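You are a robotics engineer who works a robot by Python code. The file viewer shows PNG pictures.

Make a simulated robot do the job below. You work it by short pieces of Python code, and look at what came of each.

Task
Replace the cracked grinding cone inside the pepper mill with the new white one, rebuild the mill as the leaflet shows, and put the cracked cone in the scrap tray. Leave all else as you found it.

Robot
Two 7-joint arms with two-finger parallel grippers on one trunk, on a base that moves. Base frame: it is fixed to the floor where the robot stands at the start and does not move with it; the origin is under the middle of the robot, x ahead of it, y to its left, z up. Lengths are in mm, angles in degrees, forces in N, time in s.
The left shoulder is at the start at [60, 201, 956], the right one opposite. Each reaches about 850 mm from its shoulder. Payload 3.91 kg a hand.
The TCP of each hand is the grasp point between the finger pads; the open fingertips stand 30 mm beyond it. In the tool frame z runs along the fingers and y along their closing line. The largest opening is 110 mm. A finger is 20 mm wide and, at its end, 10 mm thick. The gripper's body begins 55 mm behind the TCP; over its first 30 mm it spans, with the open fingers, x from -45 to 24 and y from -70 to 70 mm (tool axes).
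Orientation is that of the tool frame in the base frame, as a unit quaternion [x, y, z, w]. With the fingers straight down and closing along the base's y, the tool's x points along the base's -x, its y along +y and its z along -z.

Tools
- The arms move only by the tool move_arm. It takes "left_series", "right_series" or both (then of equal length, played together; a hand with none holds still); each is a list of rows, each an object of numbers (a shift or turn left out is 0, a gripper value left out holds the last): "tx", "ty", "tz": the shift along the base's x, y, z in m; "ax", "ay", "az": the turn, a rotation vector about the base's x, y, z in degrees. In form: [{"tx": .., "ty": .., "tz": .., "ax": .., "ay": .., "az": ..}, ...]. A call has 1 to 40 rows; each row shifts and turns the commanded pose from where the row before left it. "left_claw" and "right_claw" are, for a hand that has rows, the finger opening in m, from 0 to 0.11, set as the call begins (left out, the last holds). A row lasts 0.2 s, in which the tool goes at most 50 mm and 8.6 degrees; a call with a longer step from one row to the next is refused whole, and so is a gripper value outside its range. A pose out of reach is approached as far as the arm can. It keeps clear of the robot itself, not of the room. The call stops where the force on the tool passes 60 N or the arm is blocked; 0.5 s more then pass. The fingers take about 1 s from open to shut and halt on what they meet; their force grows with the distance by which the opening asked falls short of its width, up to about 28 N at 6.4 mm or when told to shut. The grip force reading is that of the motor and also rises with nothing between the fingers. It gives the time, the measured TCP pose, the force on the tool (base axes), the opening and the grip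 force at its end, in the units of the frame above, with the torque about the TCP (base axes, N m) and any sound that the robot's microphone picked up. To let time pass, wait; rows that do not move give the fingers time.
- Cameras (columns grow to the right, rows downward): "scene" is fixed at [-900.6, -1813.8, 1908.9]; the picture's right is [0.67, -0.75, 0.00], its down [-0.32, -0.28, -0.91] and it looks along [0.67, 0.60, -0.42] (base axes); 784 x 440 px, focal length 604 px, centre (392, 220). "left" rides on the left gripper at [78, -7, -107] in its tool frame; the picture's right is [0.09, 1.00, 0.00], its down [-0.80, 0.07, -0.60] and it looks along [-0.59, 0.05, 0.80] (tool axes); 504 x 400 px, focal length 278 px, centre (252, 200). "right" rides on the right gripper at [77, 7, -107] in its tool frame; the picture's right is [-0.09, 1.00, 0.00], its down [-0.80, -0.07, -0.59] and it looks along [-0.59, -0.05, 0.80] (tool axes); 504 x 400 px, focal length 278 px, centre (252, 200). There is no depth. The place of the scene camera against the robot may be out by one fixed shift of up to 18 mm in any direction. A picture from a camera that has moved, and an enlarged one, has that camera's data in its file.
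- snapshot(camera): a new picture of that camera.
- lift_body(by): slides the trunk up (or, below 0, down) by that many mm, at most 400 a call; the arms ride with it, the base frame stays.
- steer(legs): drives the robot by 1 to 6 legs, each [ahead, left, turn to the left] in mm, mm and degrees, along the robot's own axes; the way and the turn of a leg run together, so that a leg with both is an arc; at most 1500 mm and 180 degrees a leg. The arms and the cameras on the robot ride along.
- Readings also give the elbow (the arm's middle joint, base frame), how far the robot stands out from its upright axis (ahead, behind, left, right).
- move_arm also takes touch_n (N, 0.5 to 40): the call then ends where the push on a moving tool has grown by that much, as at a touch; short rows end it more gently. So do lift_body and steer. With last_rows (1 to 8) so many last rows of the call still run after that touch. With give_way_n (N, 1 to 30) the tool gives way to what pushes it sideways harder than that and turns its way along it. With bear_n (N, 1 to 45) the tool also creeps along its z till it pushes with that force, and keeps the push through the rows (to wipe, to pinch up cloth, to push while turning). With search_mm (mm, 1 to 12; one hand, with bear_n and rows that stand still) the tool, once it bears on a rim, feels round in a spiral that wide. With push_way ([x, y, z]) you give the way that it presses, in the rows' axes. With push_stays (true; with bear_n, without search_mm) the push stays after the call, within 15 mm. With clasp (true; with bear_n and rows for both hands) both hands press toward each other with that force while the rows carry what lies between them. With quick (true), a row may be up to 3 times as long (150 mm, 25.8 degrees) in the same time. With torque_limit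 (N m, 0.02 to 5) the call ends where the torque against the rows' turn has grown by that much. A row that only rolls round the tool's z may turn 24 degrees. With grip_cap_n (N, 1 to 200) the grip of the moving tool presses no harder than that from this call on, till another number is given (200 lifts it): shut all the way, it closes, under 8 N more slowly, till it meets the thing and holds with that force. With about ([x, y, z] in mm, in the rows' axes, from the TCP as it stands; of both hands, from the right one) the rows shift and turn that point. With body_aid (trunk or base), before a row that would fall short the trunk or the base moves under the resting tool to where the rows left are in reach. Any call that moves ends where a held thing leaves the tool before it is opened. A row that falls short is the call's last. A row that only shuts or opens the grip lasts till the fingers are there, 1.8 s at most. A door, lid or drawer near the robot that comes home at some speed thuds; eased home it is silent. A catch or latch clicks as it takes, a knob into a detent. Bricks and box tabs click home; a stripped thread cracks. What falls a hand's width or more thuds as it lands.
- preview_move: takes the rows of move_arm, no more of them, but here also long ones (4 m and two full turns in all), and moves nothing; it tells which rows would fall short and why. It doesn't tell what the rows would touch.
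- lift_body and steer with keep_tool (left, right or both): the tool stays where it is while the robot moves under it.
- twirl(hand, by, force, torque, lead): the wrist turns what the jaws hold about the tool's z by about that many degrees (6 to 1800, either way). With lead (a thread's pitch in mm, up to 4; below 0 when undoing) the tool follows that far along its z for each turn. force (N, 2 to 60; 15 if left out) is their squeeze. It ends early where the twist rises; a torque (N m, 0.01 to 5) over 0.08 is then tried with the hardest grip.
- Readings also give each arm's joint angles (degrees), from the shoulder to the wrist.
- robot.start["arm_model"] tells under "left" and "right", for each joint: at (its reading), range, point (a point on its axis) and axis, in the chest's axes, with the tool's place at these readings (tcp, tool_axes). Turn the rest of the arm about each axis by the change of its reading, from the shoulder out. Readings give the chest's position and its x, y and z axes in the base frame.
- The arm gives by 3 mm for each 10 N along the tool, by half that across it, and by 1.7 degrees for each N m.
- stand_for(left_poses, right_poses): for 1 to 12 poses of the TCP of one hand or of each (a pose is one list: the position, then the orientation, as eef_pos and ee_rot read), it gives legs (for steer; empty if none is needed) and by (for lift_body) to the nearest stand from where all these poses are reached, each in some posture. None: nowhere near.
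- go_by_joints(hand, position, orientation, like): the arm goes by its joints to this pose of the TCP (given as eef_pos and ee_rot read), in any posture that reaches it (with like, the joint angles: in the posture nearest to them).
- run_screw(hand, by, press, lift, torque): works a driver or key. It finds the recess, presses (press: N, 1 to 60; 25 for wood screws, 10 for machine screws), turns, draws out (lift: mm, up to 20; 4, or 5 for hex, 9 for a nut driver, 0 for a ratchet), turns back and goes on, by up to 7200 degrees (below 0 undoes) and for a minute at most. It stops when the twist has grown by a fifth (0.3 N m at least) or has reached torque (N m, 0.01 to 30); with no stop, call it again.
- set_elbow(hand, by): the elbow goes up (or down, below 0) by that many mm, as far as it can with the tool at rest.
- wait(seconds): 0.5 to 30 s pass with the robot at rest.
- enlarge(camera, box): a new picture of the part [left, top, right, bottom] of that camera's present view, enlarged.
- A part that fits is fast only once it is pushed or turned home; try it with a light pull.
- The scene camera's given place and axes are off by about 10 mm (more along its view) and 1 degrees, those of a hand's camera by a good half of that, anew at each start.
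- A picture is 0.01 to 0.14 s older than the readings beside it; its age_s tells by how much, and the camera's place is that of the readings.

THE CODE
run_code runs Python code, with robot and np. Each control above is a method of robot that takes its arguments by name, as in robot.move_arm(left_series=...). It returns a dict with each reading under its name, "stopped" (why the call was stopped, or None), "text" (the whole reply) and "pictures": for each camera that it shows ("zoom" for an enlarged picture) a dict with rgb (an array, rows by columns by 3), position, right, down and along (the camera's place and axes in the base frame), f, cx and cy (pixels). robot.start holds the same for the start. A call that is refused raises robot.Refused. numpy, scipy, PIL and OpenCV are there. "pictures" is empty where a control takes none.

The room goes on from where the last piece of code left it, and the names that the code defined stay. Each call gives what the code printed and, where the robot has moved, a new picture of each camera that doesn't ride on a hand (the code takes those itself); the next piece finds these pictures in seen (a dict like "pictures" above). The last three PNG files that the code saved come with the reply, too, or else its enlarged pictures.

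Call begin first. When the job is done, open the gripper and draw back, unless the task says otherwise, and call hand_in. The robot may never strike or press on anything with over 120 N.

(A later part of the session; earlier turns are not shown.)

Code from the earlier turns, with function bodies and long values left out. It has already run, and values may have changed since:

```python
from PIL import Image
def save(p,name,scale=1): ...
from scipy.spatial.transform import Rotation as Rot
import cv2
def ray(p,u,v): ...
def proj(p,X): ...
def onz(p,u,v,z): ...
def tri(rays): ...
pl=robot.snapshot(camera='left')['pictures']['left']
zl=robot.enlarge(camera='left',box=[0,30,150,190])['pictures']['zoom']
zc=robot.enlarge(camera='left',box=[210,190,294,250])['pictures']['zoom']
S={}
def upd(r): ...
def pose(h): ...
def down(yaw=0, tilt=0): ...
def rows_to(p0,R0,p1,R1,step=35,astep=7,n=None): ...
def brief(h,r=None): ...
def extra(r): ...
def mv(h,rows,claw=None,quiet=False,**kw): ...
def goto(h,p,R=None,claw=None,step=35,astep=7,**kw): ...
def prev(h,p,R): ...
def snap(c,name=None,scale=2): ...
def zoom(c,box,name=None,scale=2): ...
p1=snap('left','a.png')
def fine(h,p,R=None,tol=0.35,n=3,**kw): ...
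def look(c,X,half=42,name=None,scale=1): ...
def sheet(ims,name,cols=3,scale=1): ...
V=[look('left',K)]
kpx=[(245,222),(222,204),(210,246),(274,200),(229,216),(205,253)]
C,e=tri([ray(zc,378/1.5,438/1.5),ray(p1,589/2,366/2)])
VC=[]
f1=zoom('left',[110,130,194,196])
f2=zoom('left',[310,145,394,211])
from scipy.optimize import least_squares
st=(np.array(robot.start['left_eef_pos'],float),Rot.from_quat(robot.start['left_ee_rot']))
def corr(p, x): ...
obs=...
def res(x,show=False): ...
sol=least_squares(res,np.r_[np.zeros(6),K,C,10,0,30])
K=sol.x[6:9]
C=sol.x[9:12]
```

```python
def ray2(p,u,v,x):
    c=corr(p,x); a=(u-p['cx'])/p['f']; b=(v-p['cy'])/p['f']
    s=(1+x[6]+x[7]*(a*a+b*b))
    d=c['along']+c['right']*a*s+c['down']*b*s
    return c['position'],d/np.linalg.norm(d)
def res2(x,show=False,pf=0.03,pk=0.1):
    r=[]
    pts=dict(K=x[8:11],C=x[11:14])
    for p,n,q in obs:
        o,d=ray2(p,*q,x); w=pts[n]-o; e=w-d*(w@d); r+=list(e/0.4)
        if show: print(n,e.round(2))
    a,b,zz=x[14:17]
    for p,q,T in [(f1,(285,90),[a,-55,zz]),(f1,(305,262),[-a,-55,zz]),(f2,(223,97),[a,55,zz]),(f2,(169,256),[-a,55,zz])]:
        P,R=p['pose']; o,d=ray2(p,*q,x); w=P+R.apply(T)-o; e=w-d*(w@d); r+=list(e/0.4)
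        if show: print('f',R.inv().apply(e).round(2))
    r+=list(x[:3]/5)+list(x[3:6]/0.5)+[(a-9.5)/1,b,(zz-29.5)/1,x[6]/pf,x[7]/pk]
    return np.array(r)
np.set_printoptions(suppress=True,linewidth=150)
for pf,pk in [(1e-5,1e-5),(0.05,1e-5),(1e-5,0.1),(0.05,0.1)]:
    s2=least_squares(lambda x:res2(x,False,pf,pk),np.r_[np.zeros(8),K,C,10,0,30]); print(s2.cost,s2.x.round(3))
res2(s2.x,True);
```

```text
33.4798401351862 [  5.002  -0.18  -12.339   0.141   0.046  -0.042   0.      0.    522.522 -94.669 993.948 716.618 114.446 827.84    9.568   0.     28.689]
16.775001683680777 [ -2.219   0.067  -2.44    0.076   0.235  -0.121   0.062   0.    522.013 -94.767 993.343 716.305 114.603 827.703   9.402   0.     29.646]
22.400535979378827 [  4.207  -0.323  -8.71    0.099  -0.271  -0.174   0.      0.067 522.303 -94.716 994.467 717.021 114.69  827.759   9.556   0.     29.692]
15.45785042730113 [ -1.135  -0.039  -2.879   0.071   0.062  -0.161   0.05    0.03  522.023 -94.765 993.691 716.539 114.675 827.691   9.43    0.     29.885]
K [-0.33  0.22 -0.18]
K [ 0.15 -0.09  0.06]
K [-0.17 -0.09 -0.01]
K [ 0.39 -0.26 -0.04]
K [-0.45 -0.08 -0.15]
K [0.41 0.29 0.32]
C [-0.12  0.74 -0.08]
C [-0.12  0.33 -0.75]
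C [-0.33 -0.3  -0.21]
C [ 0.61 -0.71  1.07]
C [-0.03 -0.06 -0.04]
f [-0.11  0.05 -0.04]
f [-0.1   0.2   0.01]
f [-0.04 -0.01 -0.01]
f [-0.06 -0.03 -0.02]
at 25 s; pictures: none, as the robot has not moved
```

```python
XL=s2.x[:8].copy(); K=s2.x[8:11].copy(); C=s2.x[11:14].copy()
def rayL(p,u,v): return ray2(p,u,v,XL)
def onzL(p,u,v,z):
    o,d=rayL(p,u,v); return o+d*(z-o[2])/d[2]
def projL(p,X):
    c=corr(p,XL); d=np.array(X,float)-c['position']; z=d@c['along']; a=d@c['right']/z; b=d@c['down']/z
    a0,b0=a,b
    for _ in range(8):
        s=1+XL[6]+XL[7]*(a*a+b*b); a=a0/s; b=b0/s
    return np.array([p['cx']+p['f']*a,p['cy']+p['f']*b])
for p,cs in [(VC[0],[(223,215),(277,228),(261,269),(207,255)]),(VC[3],[(206,235),(263,246),(262,280),(206,269)])]:
    Q=np.array([onzL(p,*c,C[2]) for c in cs]); D=np.roll(Q,-1,0)-Q
    print(Q.mean(0),np.linalg.norm(D,axis=1).round(2),np.degrees(np.arctan2(D[:,1],D[:,0])).round(1))
def circ(c,r,z,n=60):
    t=np.linspace(0,2*np.pi,n,endpoint=False); return np.c_[c[0]+r*np.cos(t),c[1]+r*np.sin(t),np.full(n,z)]
def overlay(p,pts,col=(255,0,0),img=None,pj=None):
    im=p['rgb'].copy() if img is None else img
    for X in pts:
        u,v=(pj or projL)(p,X)
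        if abs(u)<5000 and abs(v)<5000: cv2.circle(im,(int(round(u)),int(round(v))),1,col,-1)
    return im
def rz(p,u,v,c):
    # closest approach of ray with the vertical axis through c: radius, z
    o,d=rayL(p,u,v); t=((np.array(c[:2])-o[:2])@d[:2])/(d[:2]@d[:2]); X=o+t*d
    return np.linalg.norm(X[:2]-c[:2]).round(1),X[2].round(1)
for q in [(579-504,243),(913-504,268),(590-504,125),(921-504,155),(637-504,370),(836-504,392)]: print(rz(VC[1],*q,C))
for q in [(1046-1008,222),(1338-1008,235),(1049-1008,122),(1343-1008,143)]: print(rz(VC[2],*q,C))
print('knob')
for q in [(1124-1008,145),(1311-1008,160),(1120-1008,205),(1310-1008,210),(1024-1008,10),(1430-1008,20)]: print(rz(V[5],*q,K))
```

```text
[716.78712479 113.94101078 827.69064308] [6.85 7.06 7.09 6.85] [  79.2  -10.4 -102.5  167.6]
[714.65783573 115.86864742 827.69064308] [6.84 6.73 6.93 6.64] [  75.3  -13.6 -105.4  165.7]
(np.float64(15.7), np.float64(817.3))
(np.float64(15.3), np.float64(816.7))
(np.float64(15.6), np.float64(806.4))
(np.float64(15.2), np.float64(806.2))
(np.float64(9.5), np.float64(828.2))
(np.float64(9.1), np.float64(828.6))
(np.float64(14.3), np.float64(816.8))
(np.float64(16.1), np.float64(815.6))
(np.float64(14.9), np.float64(806.0))
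(np.float64(16.0), np.float64(805.5))
knob
(np.float64(13.1), np.float64(978.2))
(np.float64(11.7), np.float64(978.5))
(np.float64(12.9), np.float64(987.5))
(np.float64(11.8), np.float64(986.3))
(np.float64(28.2), np.float64(960.0))
(np.float64(27.4), np.float64(956.9))
at 25 s; pictures: none, as the robot has not moved
```

```python
goto('left',[610,120,930],down(0,10))
goto('left',[600,90,860],down(0,0),claw=20)
print(S['left_joint angles'])
r=mv('left',[dict(tz=-0.004)]*14,touch_n=3)
print(pose('left')[0][2]-30)
```

```text
left t 26.6 pos [608.4 121.5 929.9] rv/down [  0.01 -10.1   -0.12] F [0.5, -0.1, -0.1] T [0.0, -0.02, -0.01] gap 109.9 0.0  
  >> left joints allow a turn about the tool's z of: [340.0, -30.0]
left t 27.9 pos [601.5  88.5 862.4] rv/down [0.   0.34 0.23] F [1.3, -0.2, 0.3] T [-0.01, 0.02, 0.0] gap 20.2 0.0  
  >> left joints allow a turn about the tool's z of: [340.0, -20.0]
[-48.5, 65.2, -76.3, 83.4, -135.1, -71.3, 154.9]
left t 30.3 pos [601.1  89.4 829.5] rv/down [0.   0.23 0.11] F [-0.6, -0.1, -0.1] T [-0.01, 0.0, -0.02] gap 20.2 0.1 STOP: stopped in row 10 (left hand): the force on the tool changed by as much as was asked; the commanded pose now lies on the row's line, as far along as the tool got
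  >> left joints allow a turn about the tool's z of: [340.0, -30.0] | stopped in row 10 (left hand): the force on the tool changed by as much as was asked; the commanded pose now lies on the row's line, as far along as the tool got
799.5
at 30 s; pictures: scene
```

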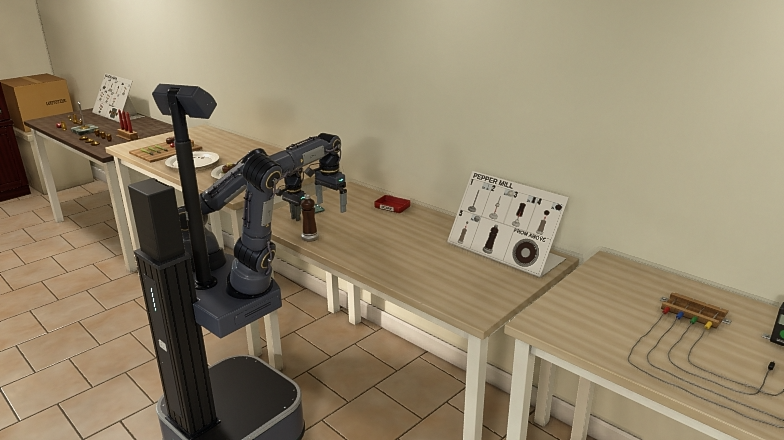

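```python
TZ=799.5
goto('left',[590,110,950],down(0,0))
goto('left',[540,140,1100],down(0,0))
print(S['left_joint angles'],S['left_elbow'])
try:
    r=upd(robot.go_by_joints(hand='left',position=[540,100,1110],orientation=[0,1,0,0],like=[-23.6,31.9,-0.4,71.1,-18.2,85.4,26.0])); print(r['text'])
except robot.Refused as e: print(e)
```

```text
left t 31.9 pos [589.  109.3 951.7] rv/down [0.   0.23 0.11] F [-0.8, -1.4, 0.3] T [-0.01, 0.0, 0.06] gap 20.2 0.0  
  >> left joints allow a turn about the tool's z of: [340.0, -30.0]
left t 33.4 pos [ 542.4  141.8 1101.1] rv/down [-0.11 -0.34 -0.11] F [0.2, 0.6, -0.3] T [0.01, 0.01, 0.0] gap 20.2 0.0  
  >> left joints allow a turn about the tool's z of: [330.0, -30.0]
[-56.7, 50.9, -101.9, 68.1, -143.4, -103.5, 151.4] [274.1, -1.4, 1235.1]
t: 39.4
left_eef_pos: [540.9, 101.8, 1108.7]
left_ee_rot: [0.001, 1.0, 0.001, 0.0]
left_force: [0.7, 0.1, 0.2]
left_ft_torque: [0.03, 0.01, -0.03]
left_finger_gap: 20.2
left_finger_force: 0.0
left_joint angles: [-24.8, 21.5, -6.7, 66.4, -16.8, 98.4, 16.7]
left_elbow: [242.0, 188.5, 1270.2]
right_eef_pos: [417.6, -351.4, 1071.1]
right_ee_rot: [0.0, 1.0, 0.001, -0.001]
right_force: [-0.1, -0.2, -0.6]
right_ft_torque: [0.01, -0.01, 0.03]
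right_finger_gap: 110.0
right_finger_force: 0.1
right_joint angles: [-12.8, -4.0, -5.0, 95.8, -20.2, 91.0, 7.9]
right_elbow: [104.7, -392.7, 1272.3]
trunk travel left (down, up): [-401.0, 189.0]
robot x, y, heading: [70.1, -69.0, 0.1]
stands out: [516.0, 287.0, 330.0, 388.0]
chest position: [73.0, -71.5, 955.8]
chest axes: [[1.0, 0.0, -0.0014], [0.0, 1.0, 0.0003], [0.0014, -0.0003, 1.0]]
at 39 s; pictures: scene
```

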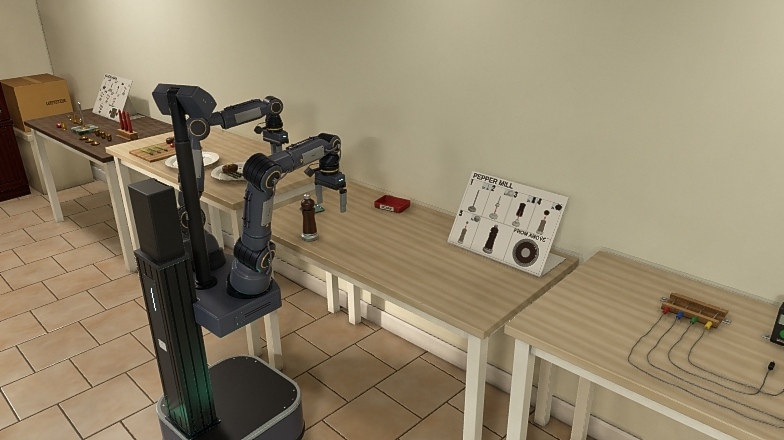

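```python
goto('left',[545,60,1040],down(-60,25),claw=110)
pm=snap('left')
print(projL(pm,[K[0],K[1],800]),projL(pm,K))
im=pm['rgb'].copy()
for r_,z_ in [(37,800),(37,814),(27.5,958),(12.4,978)]: overlay(pm,circ(K,r_,z_,24),img=im)
Image.fromarray(im).resize((1008,800),Image.LANCZOS).save('a.png')
zb=look('left',[K[0],K[1],830],half=60,name='b.png',scale=2)
zt=look('left',[K[0],K[1],945],half=80,name='c.png',scale=2)
```

```text
left t 41.8 pos [ 543.    57.4 1040. ] rv/down [-59.63 -25.05  -0.29] F [-0.8, 0.1, 0.3] T [0.01, -0.02, 0.0] gap 109.6 0.0  
  >> left joints allow a turn about the tool's z of: [130.0, -230.0]
[180.80321722  77.52497167] [146.73090482 206.55395878]
at 42 s; pictures: scene, a.png, b.png, c.png
```

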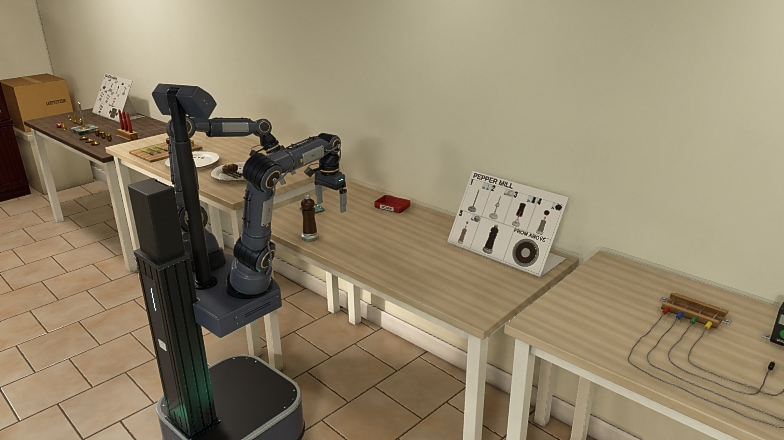

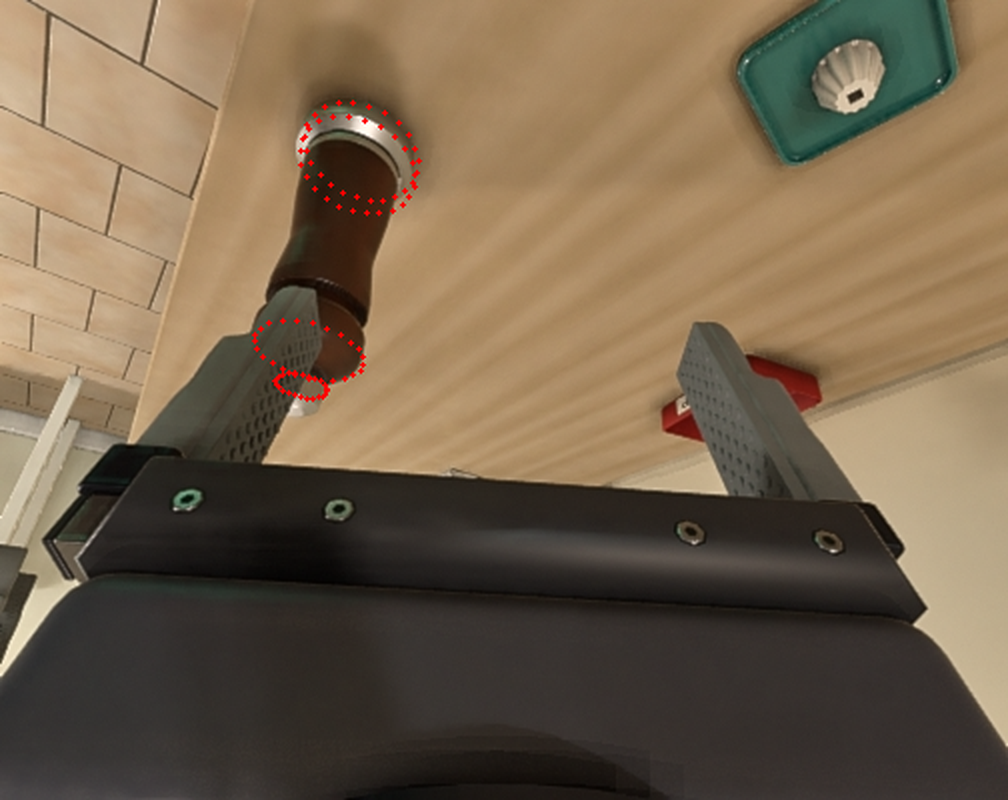

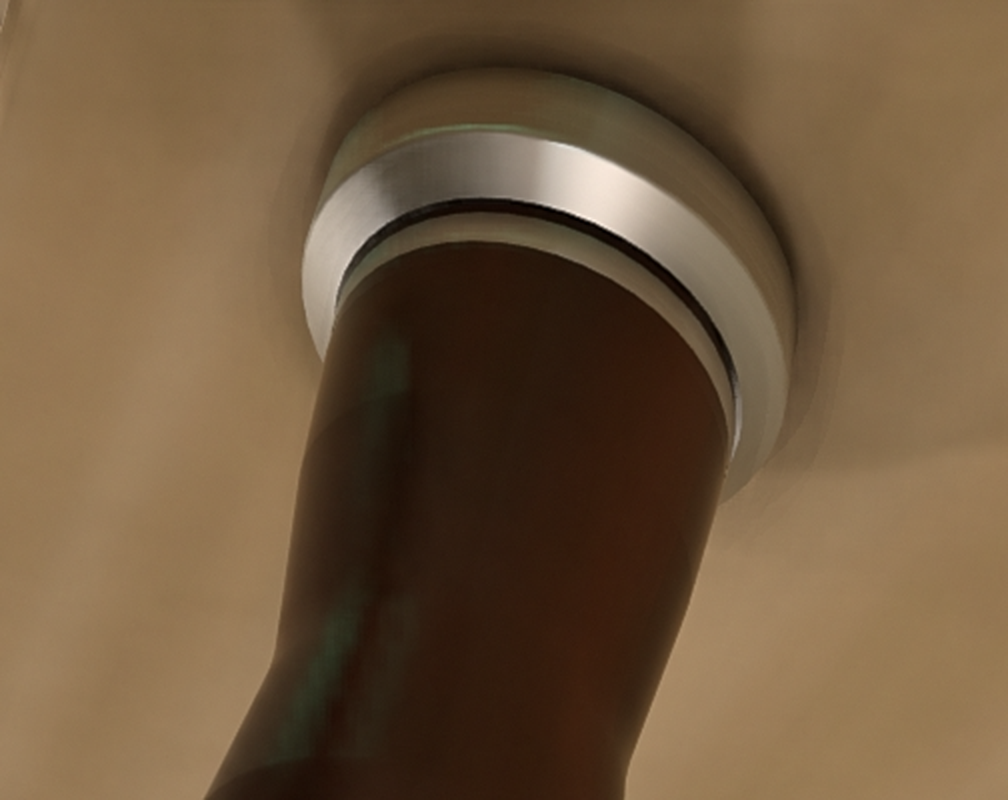

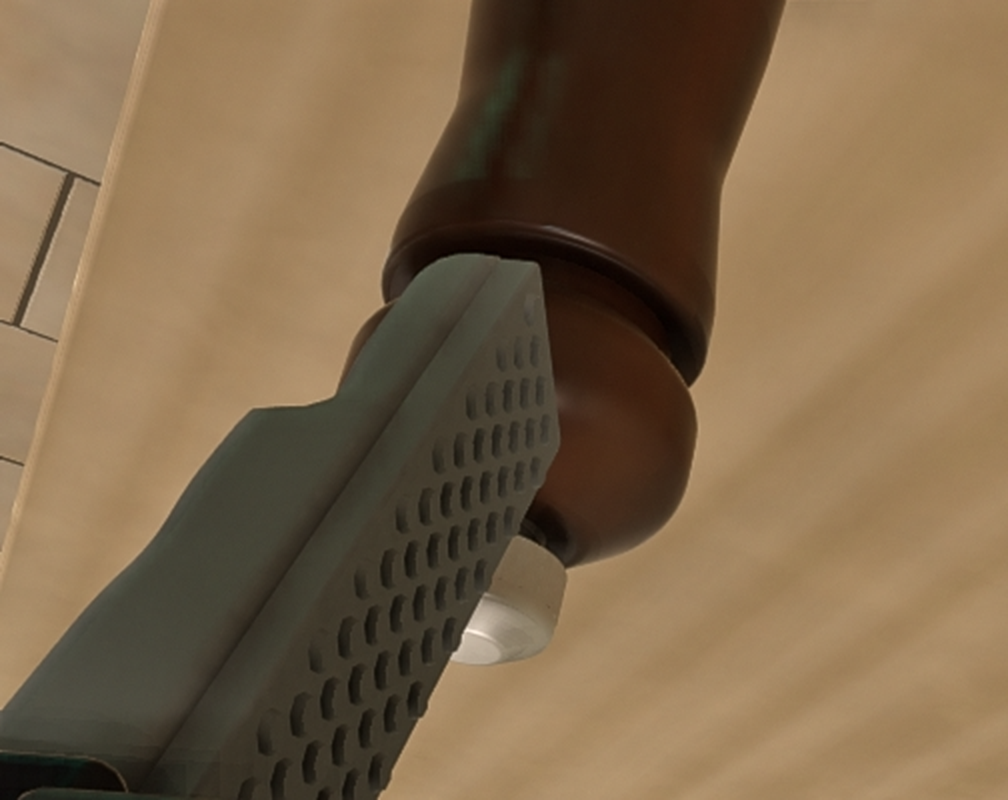

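```python
def hd(yaw): return np.array([np.cos(np.radians(yaw)),np.sin(np.radians(yaw)),0.])
RY,RT=80,62
M=np.array([522.0,-95.0,0])
Rr=down(RY,RT)
Pr=M-20*hd(RY)+[0,0,TZ+3+22.9]
Pr0=Pr-70*hd(RY)+[0,0,40]
print(Pr,Pr0)
prev('right',[470,-260,960],down(60,45))
prev('right',Pr0,Rr)
goto('left',[540,40,1110],down(-30,0))
```

```text
[ 518.52703645 -114.69615506  825.4       ] [ 506.37166401 -183.63269777  865.4       ]
every row is in reach
every row is in reach
left t 43.4 pos [ 541.    40.5 1109.7] rv/down [-30.02   0.14   0.08] F [-0.5, 0.9, -0.5] T [0.02, 0.0, 0.0] gap 109.6 0.2  
  >> left joints allow a turn about the tool's z of: [180.0, -190.0]
at 43 s; pictures: scene
```

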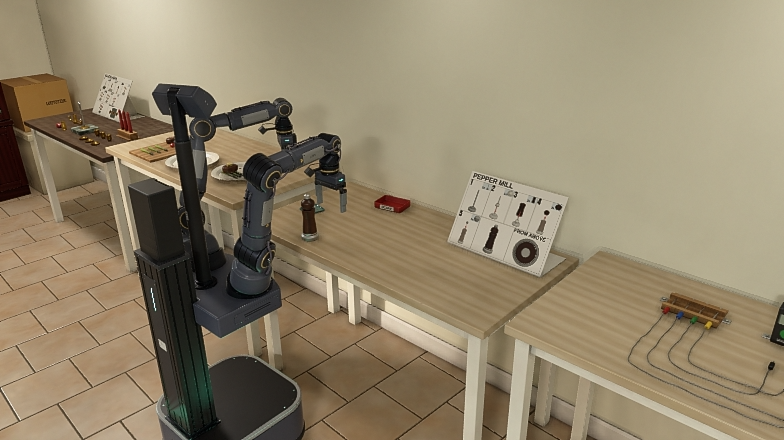

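```python
goto('right',[480,-270,960],down(65,45))
goto('right',Pr0,Rr)
print(S['right_joint angles'],S['right_elbow'])
pr=snap('right','a.png'); pm=snap('left','b.png')
z=zoom('scene',[230,130,410,270],'c.png',1.5)
```

```text
right t 46.9 pos [ 480.2 -267.8  960.1] rv/down [ 65.13 -44.98  -0.14] F [-0.3, -0.2, -0.2] T [-0.02, 0.0, 0.0] gap 110.0 0.0  
  >> right joints allow a turn about the tool's z of: [270.0, -70.0]
right t 48.2 pos [ 504.  -183.9  867.1] rv/down [ 79.64 -62.18   0.38] F [0.4, 0.3, 0.9] T [0.0, -0.04, 0.01] gap 110.0 0.1  
  >> right joints allow a turn about the tool's z of: [320.0, -30.0]
[2.1, 31.1, -14.1, 114.6, 63.3, 58.7, -142.7] [304.9, -379.0, 1226.4]
at 48 s; pictures: scene, a.png, b.png, c.png
```

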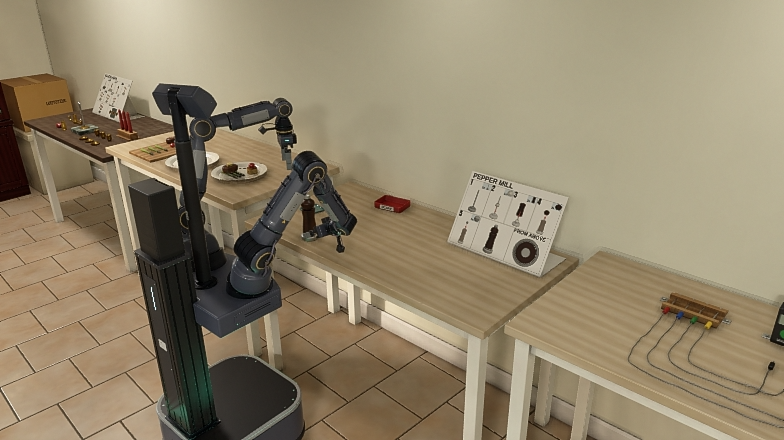

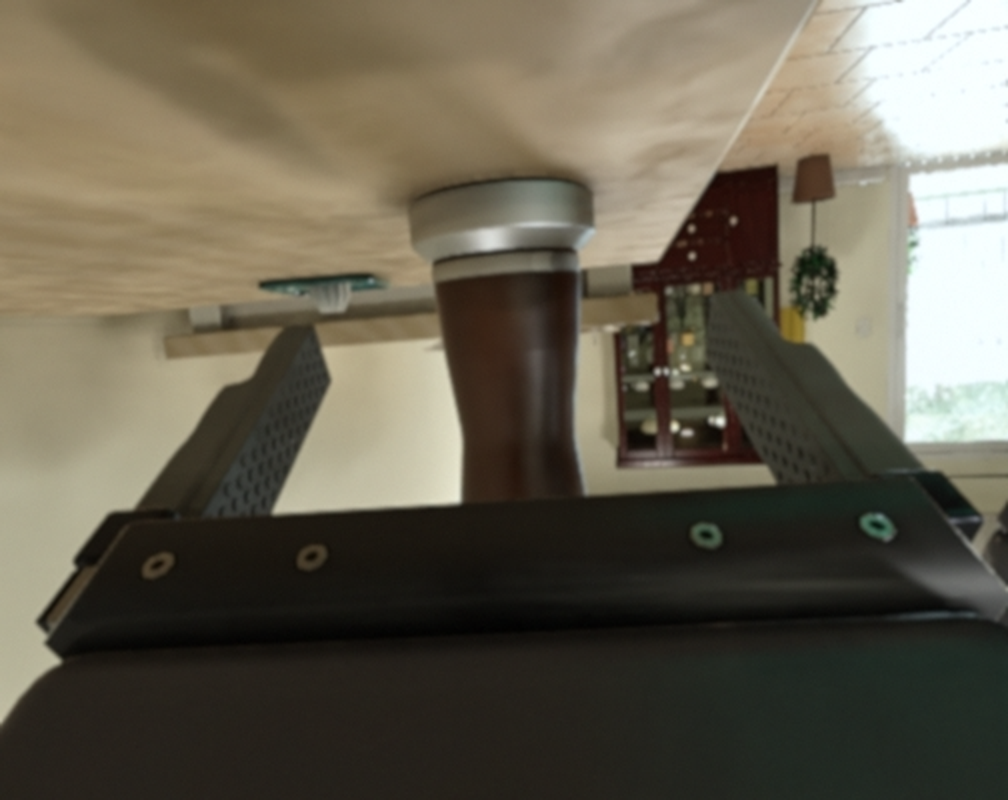

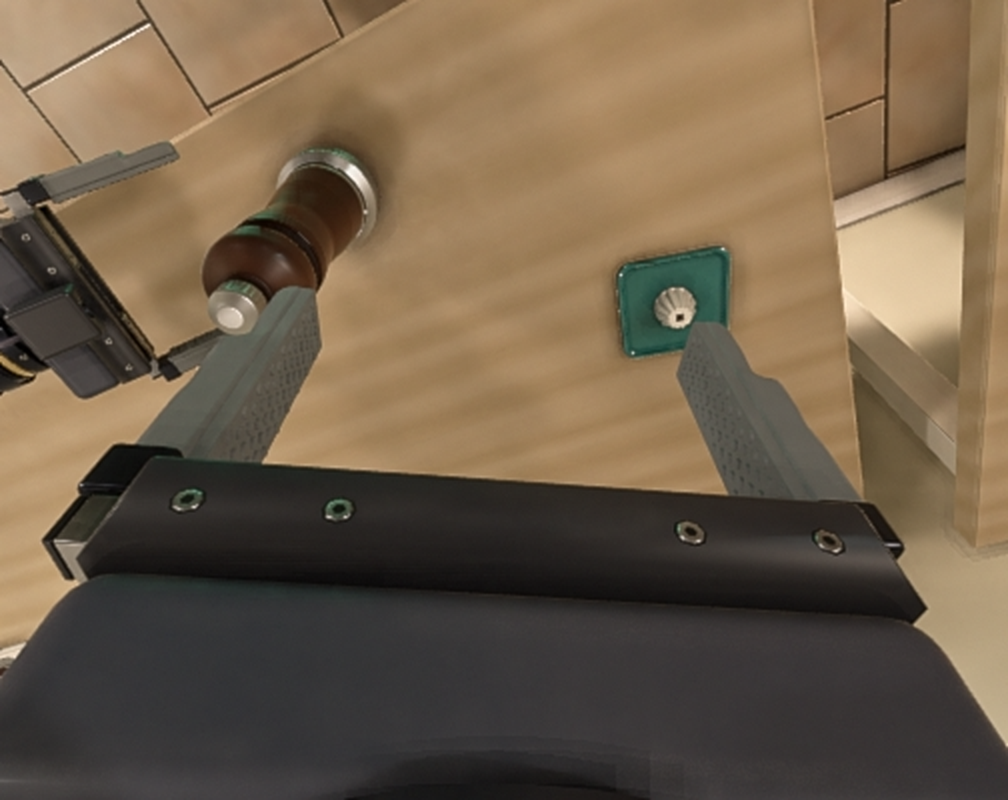

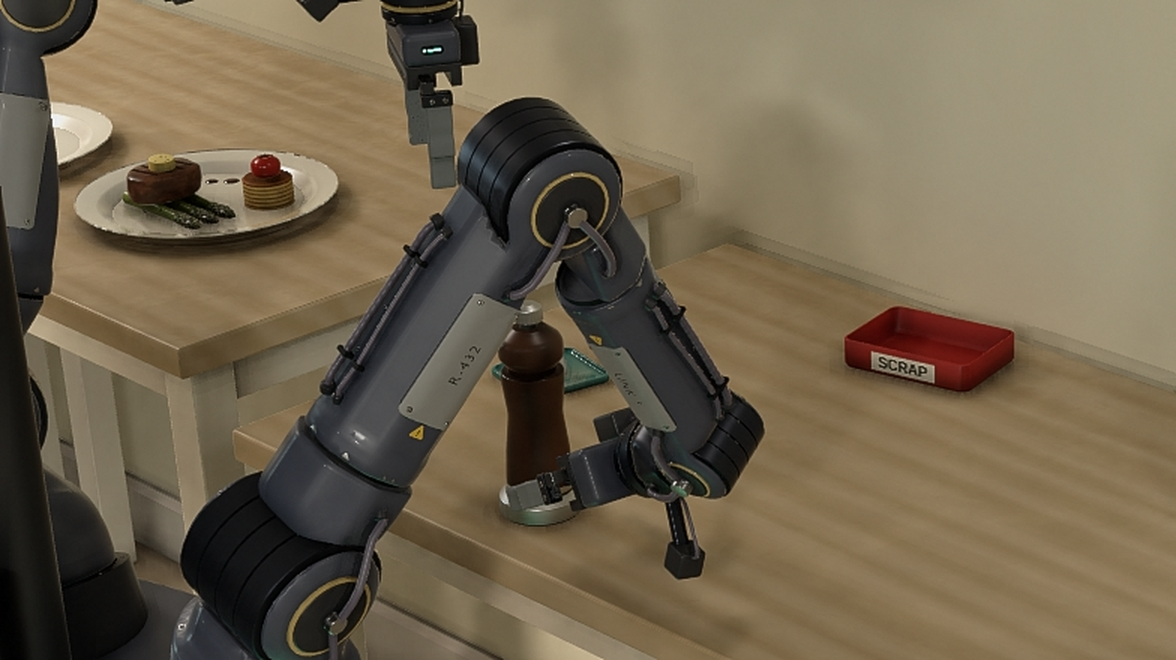

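```python
def side(yaw,tilt): return down(yaw,tilt)*Rot.from_euler('z',180,degrees=True)
def roll(h,deg,step=20):
    p,R=pose(h); ax=R.apply([0,0,1]); n=int(np.ceil(abs(deg)/step)); v=ax*deg/n
    return mv(h,[dict(ax=v[0],ay=v[1],az=v[2])]*n)
goto('right',Pr0-30*hd(RY)+[0,0,90],Rr)
print(S['right_joint angles'])
roll('right',180,8)
print(S['right_joint angles'],S['right_elbow'])
Rr=side(RY,RT)
print((Rr*pose('right')[1].inv()).magnitude()*57.3)
```

```text
right t 49.3 pos [ 500.2 -213.   955.2] rv/down [ 80.19 -61.7   -0.19] F [0.7, 0.0, -0.1] T [0.08, 0.03, 0.04] gap 110.0 0.0  
  >> right joints allow a turn about the tool's z of: [310.0, -50.0]
[-1.9, 18.0, -17.9, 110.6, 53.4, 66.6, -126.2]
right t 54.3 pos [ 502.2 -213.7  955.5] rv/down [-100.2    61.57   -0.31] F [-0.1, -0.7, -0.1] T [0.03, 0.01, 0.01] gap 110.0 0.0  
  >> right joints allow a turn about the tool's z of: [130.0, -230.0]
[-17.1, 20.8, -36.7, 110.2, 58.4, 71.8, 50.5] [243.7, -349.8, 1268.5]
0.4658997293275437
at 54 s; pictures: scene
```

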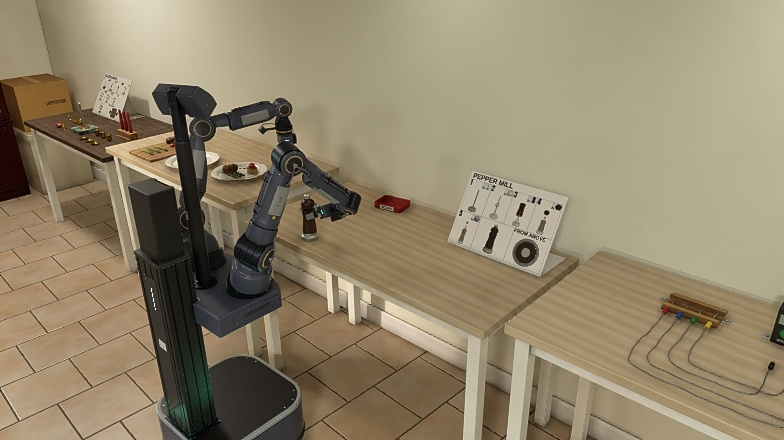

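```python
goto('right',Pr0,Rr)
goto('right',Pr-25*hd(RY)+[0,0,8],Rr,step=10,touch_n=6)
fine('right',Pr-25*hd(RY)+[0,0,8],Rr)
pr=snap('right'); 
im=pr['rgb'].copy()
for r_,z_ in [(37,800),(37,813)]: overlay(pr,circ(M,r_,z_,24),img=im,pj=proj)
Image.fromarray(im).resize((1008,800),Image.LANCZOS).save('a.png')
pm=snap('left','b.png')
z=zoom('scene',[270,175,390,255],'c.png',1.5)
```

```text
right t 55.4 pos [ 505.7 -182.   865.1] rv/down [-99.79  62.13   0.26] F [-0.1, 0.0, -0.4] T [-0.02, -0.02, 0.0] gap 110.0 0.1  
  >> right joints allow a turn about the tool's z of: [140.0, -210.0]
right t 58.0 pos [ 514.9 -141.4  833.1] rv/down [-99.87  62.06   0.12] F [-0.7, 0.3, 0.3] T [0.01, -0.02, 0.0] gap 110.0 0.2  
  >> right joints allow a turn about the tool's z of: [140.0, -200.0]
right t 59.9 pos [ 514.5 -139.4  833.2] rv/down [-100.05   62.05   -0.17] F [0.7, 0.0, 0.0] T [0.03, -0.02, 0.04] gap 110.0 0.1
at 60 s; pictures: scene, a.png, b.png, c.png
```

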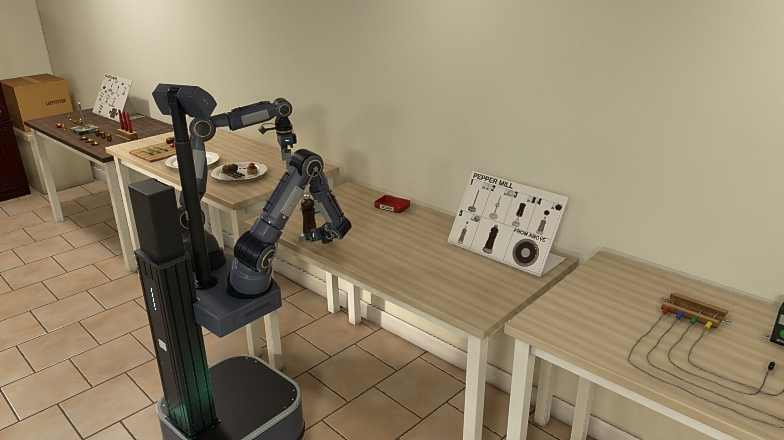

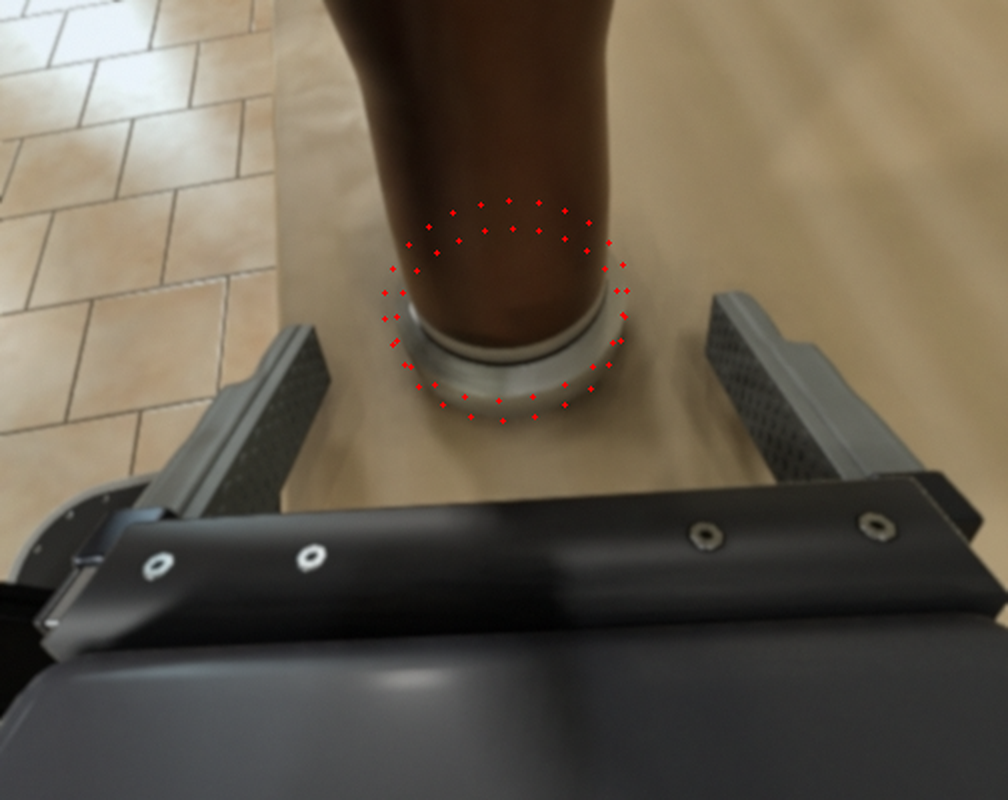

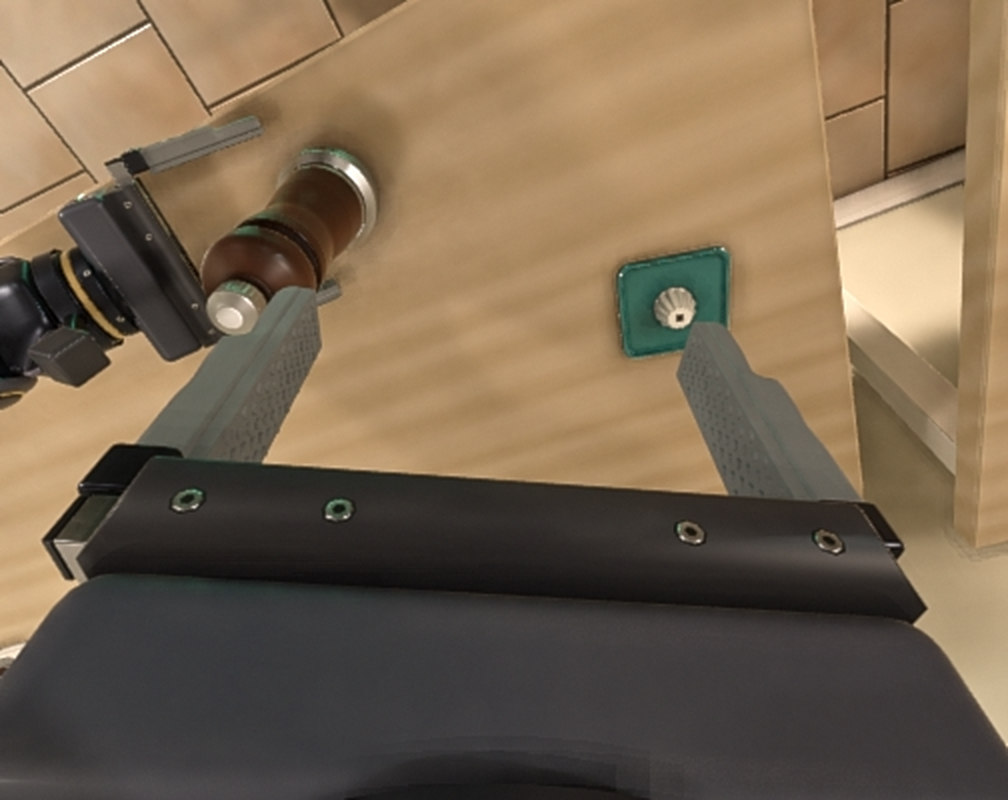

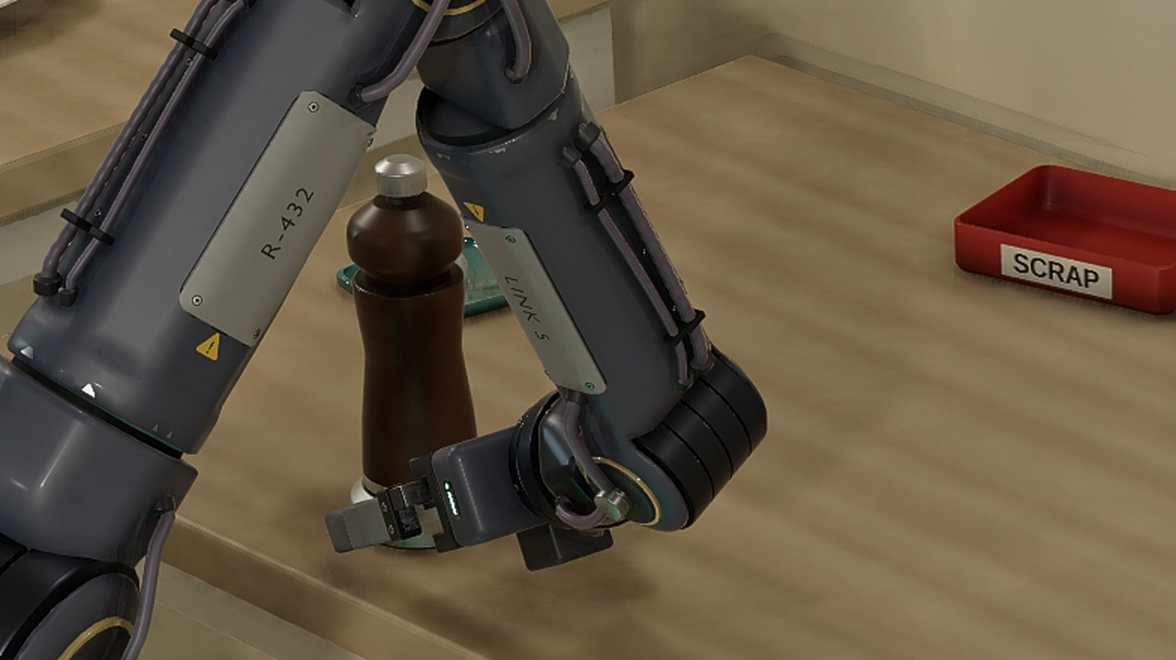

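```python
goto('right',Pr+[0,0,3],Rr,step=5,touch_n=5)
fine('right',Pr,Rr,touch_n=5)
mv('right',[{}]*4,claw=82)
pr=snap('right','a.png')
```

```text
right t 61.5 pos [ 518.2 -113.3  828. ] rv/down [-100.05   62.05   -0.17] F [-0.3, 1.1, 0.1] T [0.0, 0.0, 0.01] gap 110.0 0.0  
  >> right joints allow a turn about the tool's z of: [140.0, -200.0]
right t 63.5 pos [ 517.2 -114.   824.1] rv/down [-99.41  62.03   0.4 ] F [0.3, -0.4, 0.4] T [0.0, 0.03, 0.0] gap 110.0 0.0  
right t 64.8 pos [ 516.7 -113.9  824.4] rv/down [-99.59  62.02   0.1 ] F [-0.3, -0.1, -0.4] T [-0.04, 0.02, 0.02] gap 82.0 0.0  
  >> right joints allow a turn about the tool's z of: [140.0, -200.0]
at 65 s; pictures: scene, a.png
```

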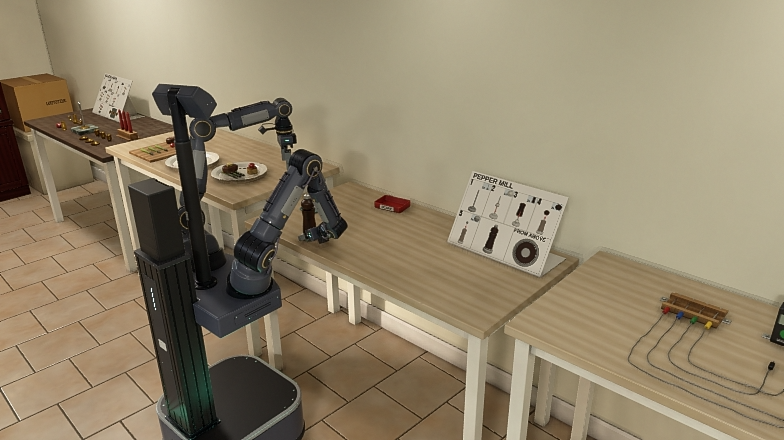

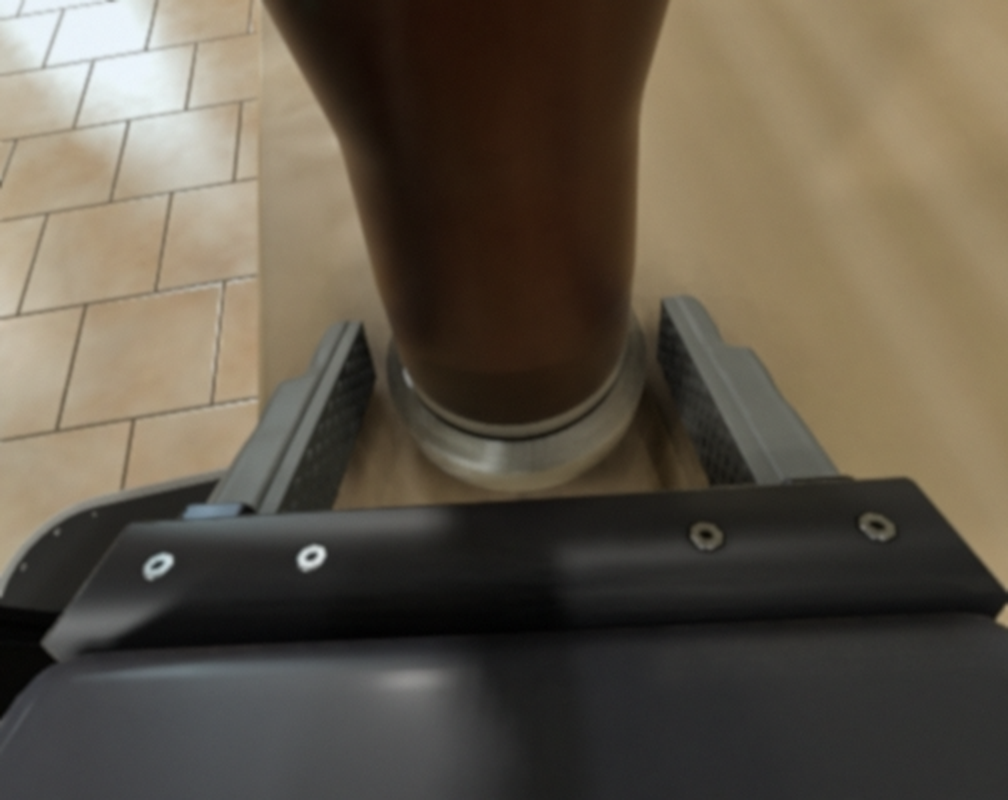

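```python
d=2.5*hd(RY)
mv('right',[dict(tx=d[0]/1000,ty=d[1]/1000,tz=0.0008)])
mv('right',[{}]*6,claw=0,grip_cap_n=6)
mv('right',[{}]*4,claw=0,grip_cap_n=200)
r=upd(robot.wait(seconds=0.6)); brief('right')
pr=snap('right','a.png')
```

```text
right t 65.5 pos [ 518.5 -112.8  825.3] rv/down [-99.59  62.02   0.1 ] F [0.1, 0.2, 0.5] T [-0.03, -0.03, 0.03] gap 82.0 0.1  
  >> right joints allow a turn about the tool's z of: [140.0, -200.0]
right t 68.2 pos [ 518.8 -113.2  825.3] rv/down [-99.97  61.93  -0.21] F [-0.4, -2.4, -0.7] T [-0.05, -0.03, -0.01] gap 71.1 5.5  
  >> right joints allow a turn about the tool's z of: [140.0, -200.0]
right t 69.1 pos [ 518.8 -113.2  825.4] rv/down [-99.79  61.76  -0.09] F [1.8, -1.1, -0.4] T [-0.04, 0.0, 0.0] gap 71.1 27.2  
  >> right joints allow a turn about the tool's z of: [140.0, -200.0]
right t 69.7 pos [ 518.8 -113.2  825.4] rv/down [-100.     61.82   -0.13] F [2.6, -0.1, 0.0] T [-0.06, -0.12, 0.02] gap 71.1 26.7
at 70 s; pictures: scene, a.png
```

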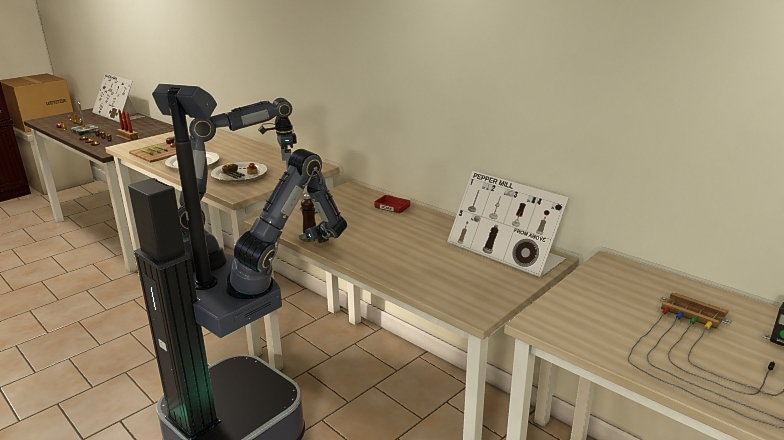

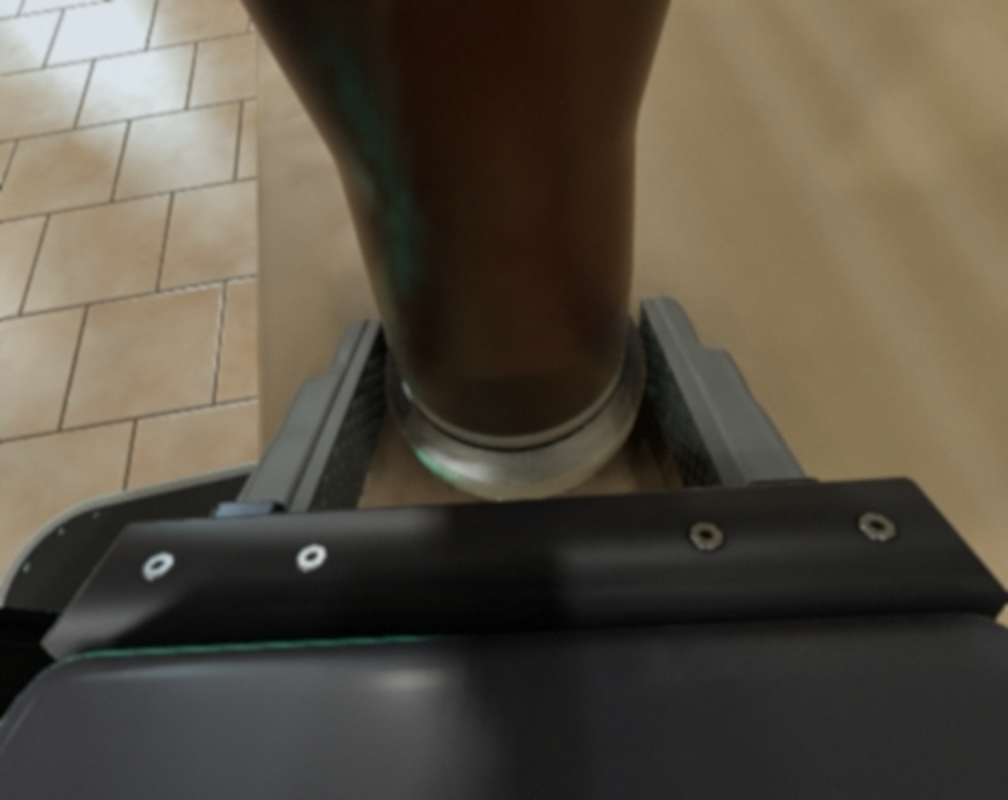

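```python
VK=[]
goto('left',[522,-95,1110],down(-30,0),claw=50)
for yaw in (-90,90,0):
    goto('left',[522,-95,1045],down(yaw,0))
    VK.append(look('left',K))
ims=[overlay(v,list(circ(K,5.5,K[2],16))+list(circ(K,12.4,987,24))) for v in VK]
sheet(ims,'a.png')
for k in range(4):
    mv('left',[dict(tx=0.0005)])
for k in range(4):
    mv('left',[dict(tx=-0.0005)])
```

```text
left t 71.0 pos [ 521.8  -93.5 1108.2] rv/down [-29.91   0.25   0.05] F [-0.2, -0.2, 0.3] T [-0.02, 0.01, -0.02] gap 50.4 0.2  
  >> left joints allow a turn about the tool's z of: [200.0, -180.0]
left t 73.3 pos [ 521.7  -97.  1046.8] rv/down [-89.92  -0.57  -0.24] F [0.6, -0.4, 0.9] T [-0.01, 0.02, 0.02] gap 50.4 0.1  
  >> left joints allow a turn about the tool's z of: [140.0, -270.0]
left t 78.9 pos [ 522.6  -95.2 1043.5] rv/down [90.16 -0.08  0.41] F [0.0, 0.5, -0.8] T [0.03, -0.02, 0.01] gap 50.4 0.1  
  >> left joints allow a turn about the tool's z of: [320.0, -90.0]
left t 82.0 pos [ 522.1  -94.7 1046.2] rv/down [-0.46  0.34 -0.23] F [0.4, -0.2, -0.1] T [0.01, 0.04, 0.0] gap 50.4 0.0  
  >> left joints allow a turn about the tool's z of: [230.0, -180.0]
left t 82.3 pos [ 522.6  -94.4 1046.4] rv/down [-0.34  0.34 -0.23] F [-0.2, -1.0, -0.7] T [-0.03, 0.02, 0.0] gap 50.4 0.0  
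  >> left joints allow a turn about the tool's z of: [230.0, -180.0]
left t 83.0 pos [ 522.9  -93.6 1046.1] rv/down [-0.23  0.34 -0.12] F [1.4, 0.1, -0.6] T [0.01, -0.01, 0.0] gap 50.4 0.2  
  >> left joints allow a turn about the tool's z of: [230.0, -180.0]
left t 83.4 pos [ 524.7  -95.2 1045.7] rv/down [-0.23  0.34 -0.12] F [0.3, -0.7, 0.2] T [-0.02, -0.01, 0.01] gap 50.4 0.1  
  >> left joints allow a turn about the tool's z of: [230.0, -180.0]
left t 83.7 pos [ 524.6  -95.1 1045.6] rv/down [-0.23  0.34 -0.12] F [0.2, -0.5, -0.4] T [-0.01, 0.01, 0.01] gap 50.4 0.0  
  >> left joints allow a turn about the tool's z of: [230.0, -180.0]
left t 84.0 pos [ 524.5  -95.3 1045.8] rv/down [-0.23  0.34 -0.12] F [-0.4, 0.9, -0.5] T [0.0, 0.01, -0.02] gap 50.4 0.0  
  >> left joints allow a turn about the tool's z of: [230.0, -180.0]
left t 84.5 pos [ 523.4  -95.6 1046.2] rv/down [-0.23  0.34 -0.12] F [0.1, 0.5, 0.4] T [0.01, 0.02, 0.05] gap 50.4 0.0  
  >> left joints allow a turn about the tool's z of: [230.0, -180.0]
left t 84.9 pos [ 524.   -94.2 1045.8] rv/down [-0.23  0.34 -0.12] F [-0.5, 0.3, -0.6] T [-0.01, 0.03, -0.04] gap 50.4 0.0  
  >> left joints allow a turn about the tool's z of: [230.0, -180.0]
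left t 85.6 pos [ 522.2  -93.5 1046.4] rv/down [-0.23  0.34 -0.12] F [-0.7, 0.4, 0.1] T [0.01, -0.01, 0.05] gap 50.4 0.1  
  >> left joints allow a turn about the tool's z of: [230.0, -180.0]
at 86 s; pictures: scene, a.png
```

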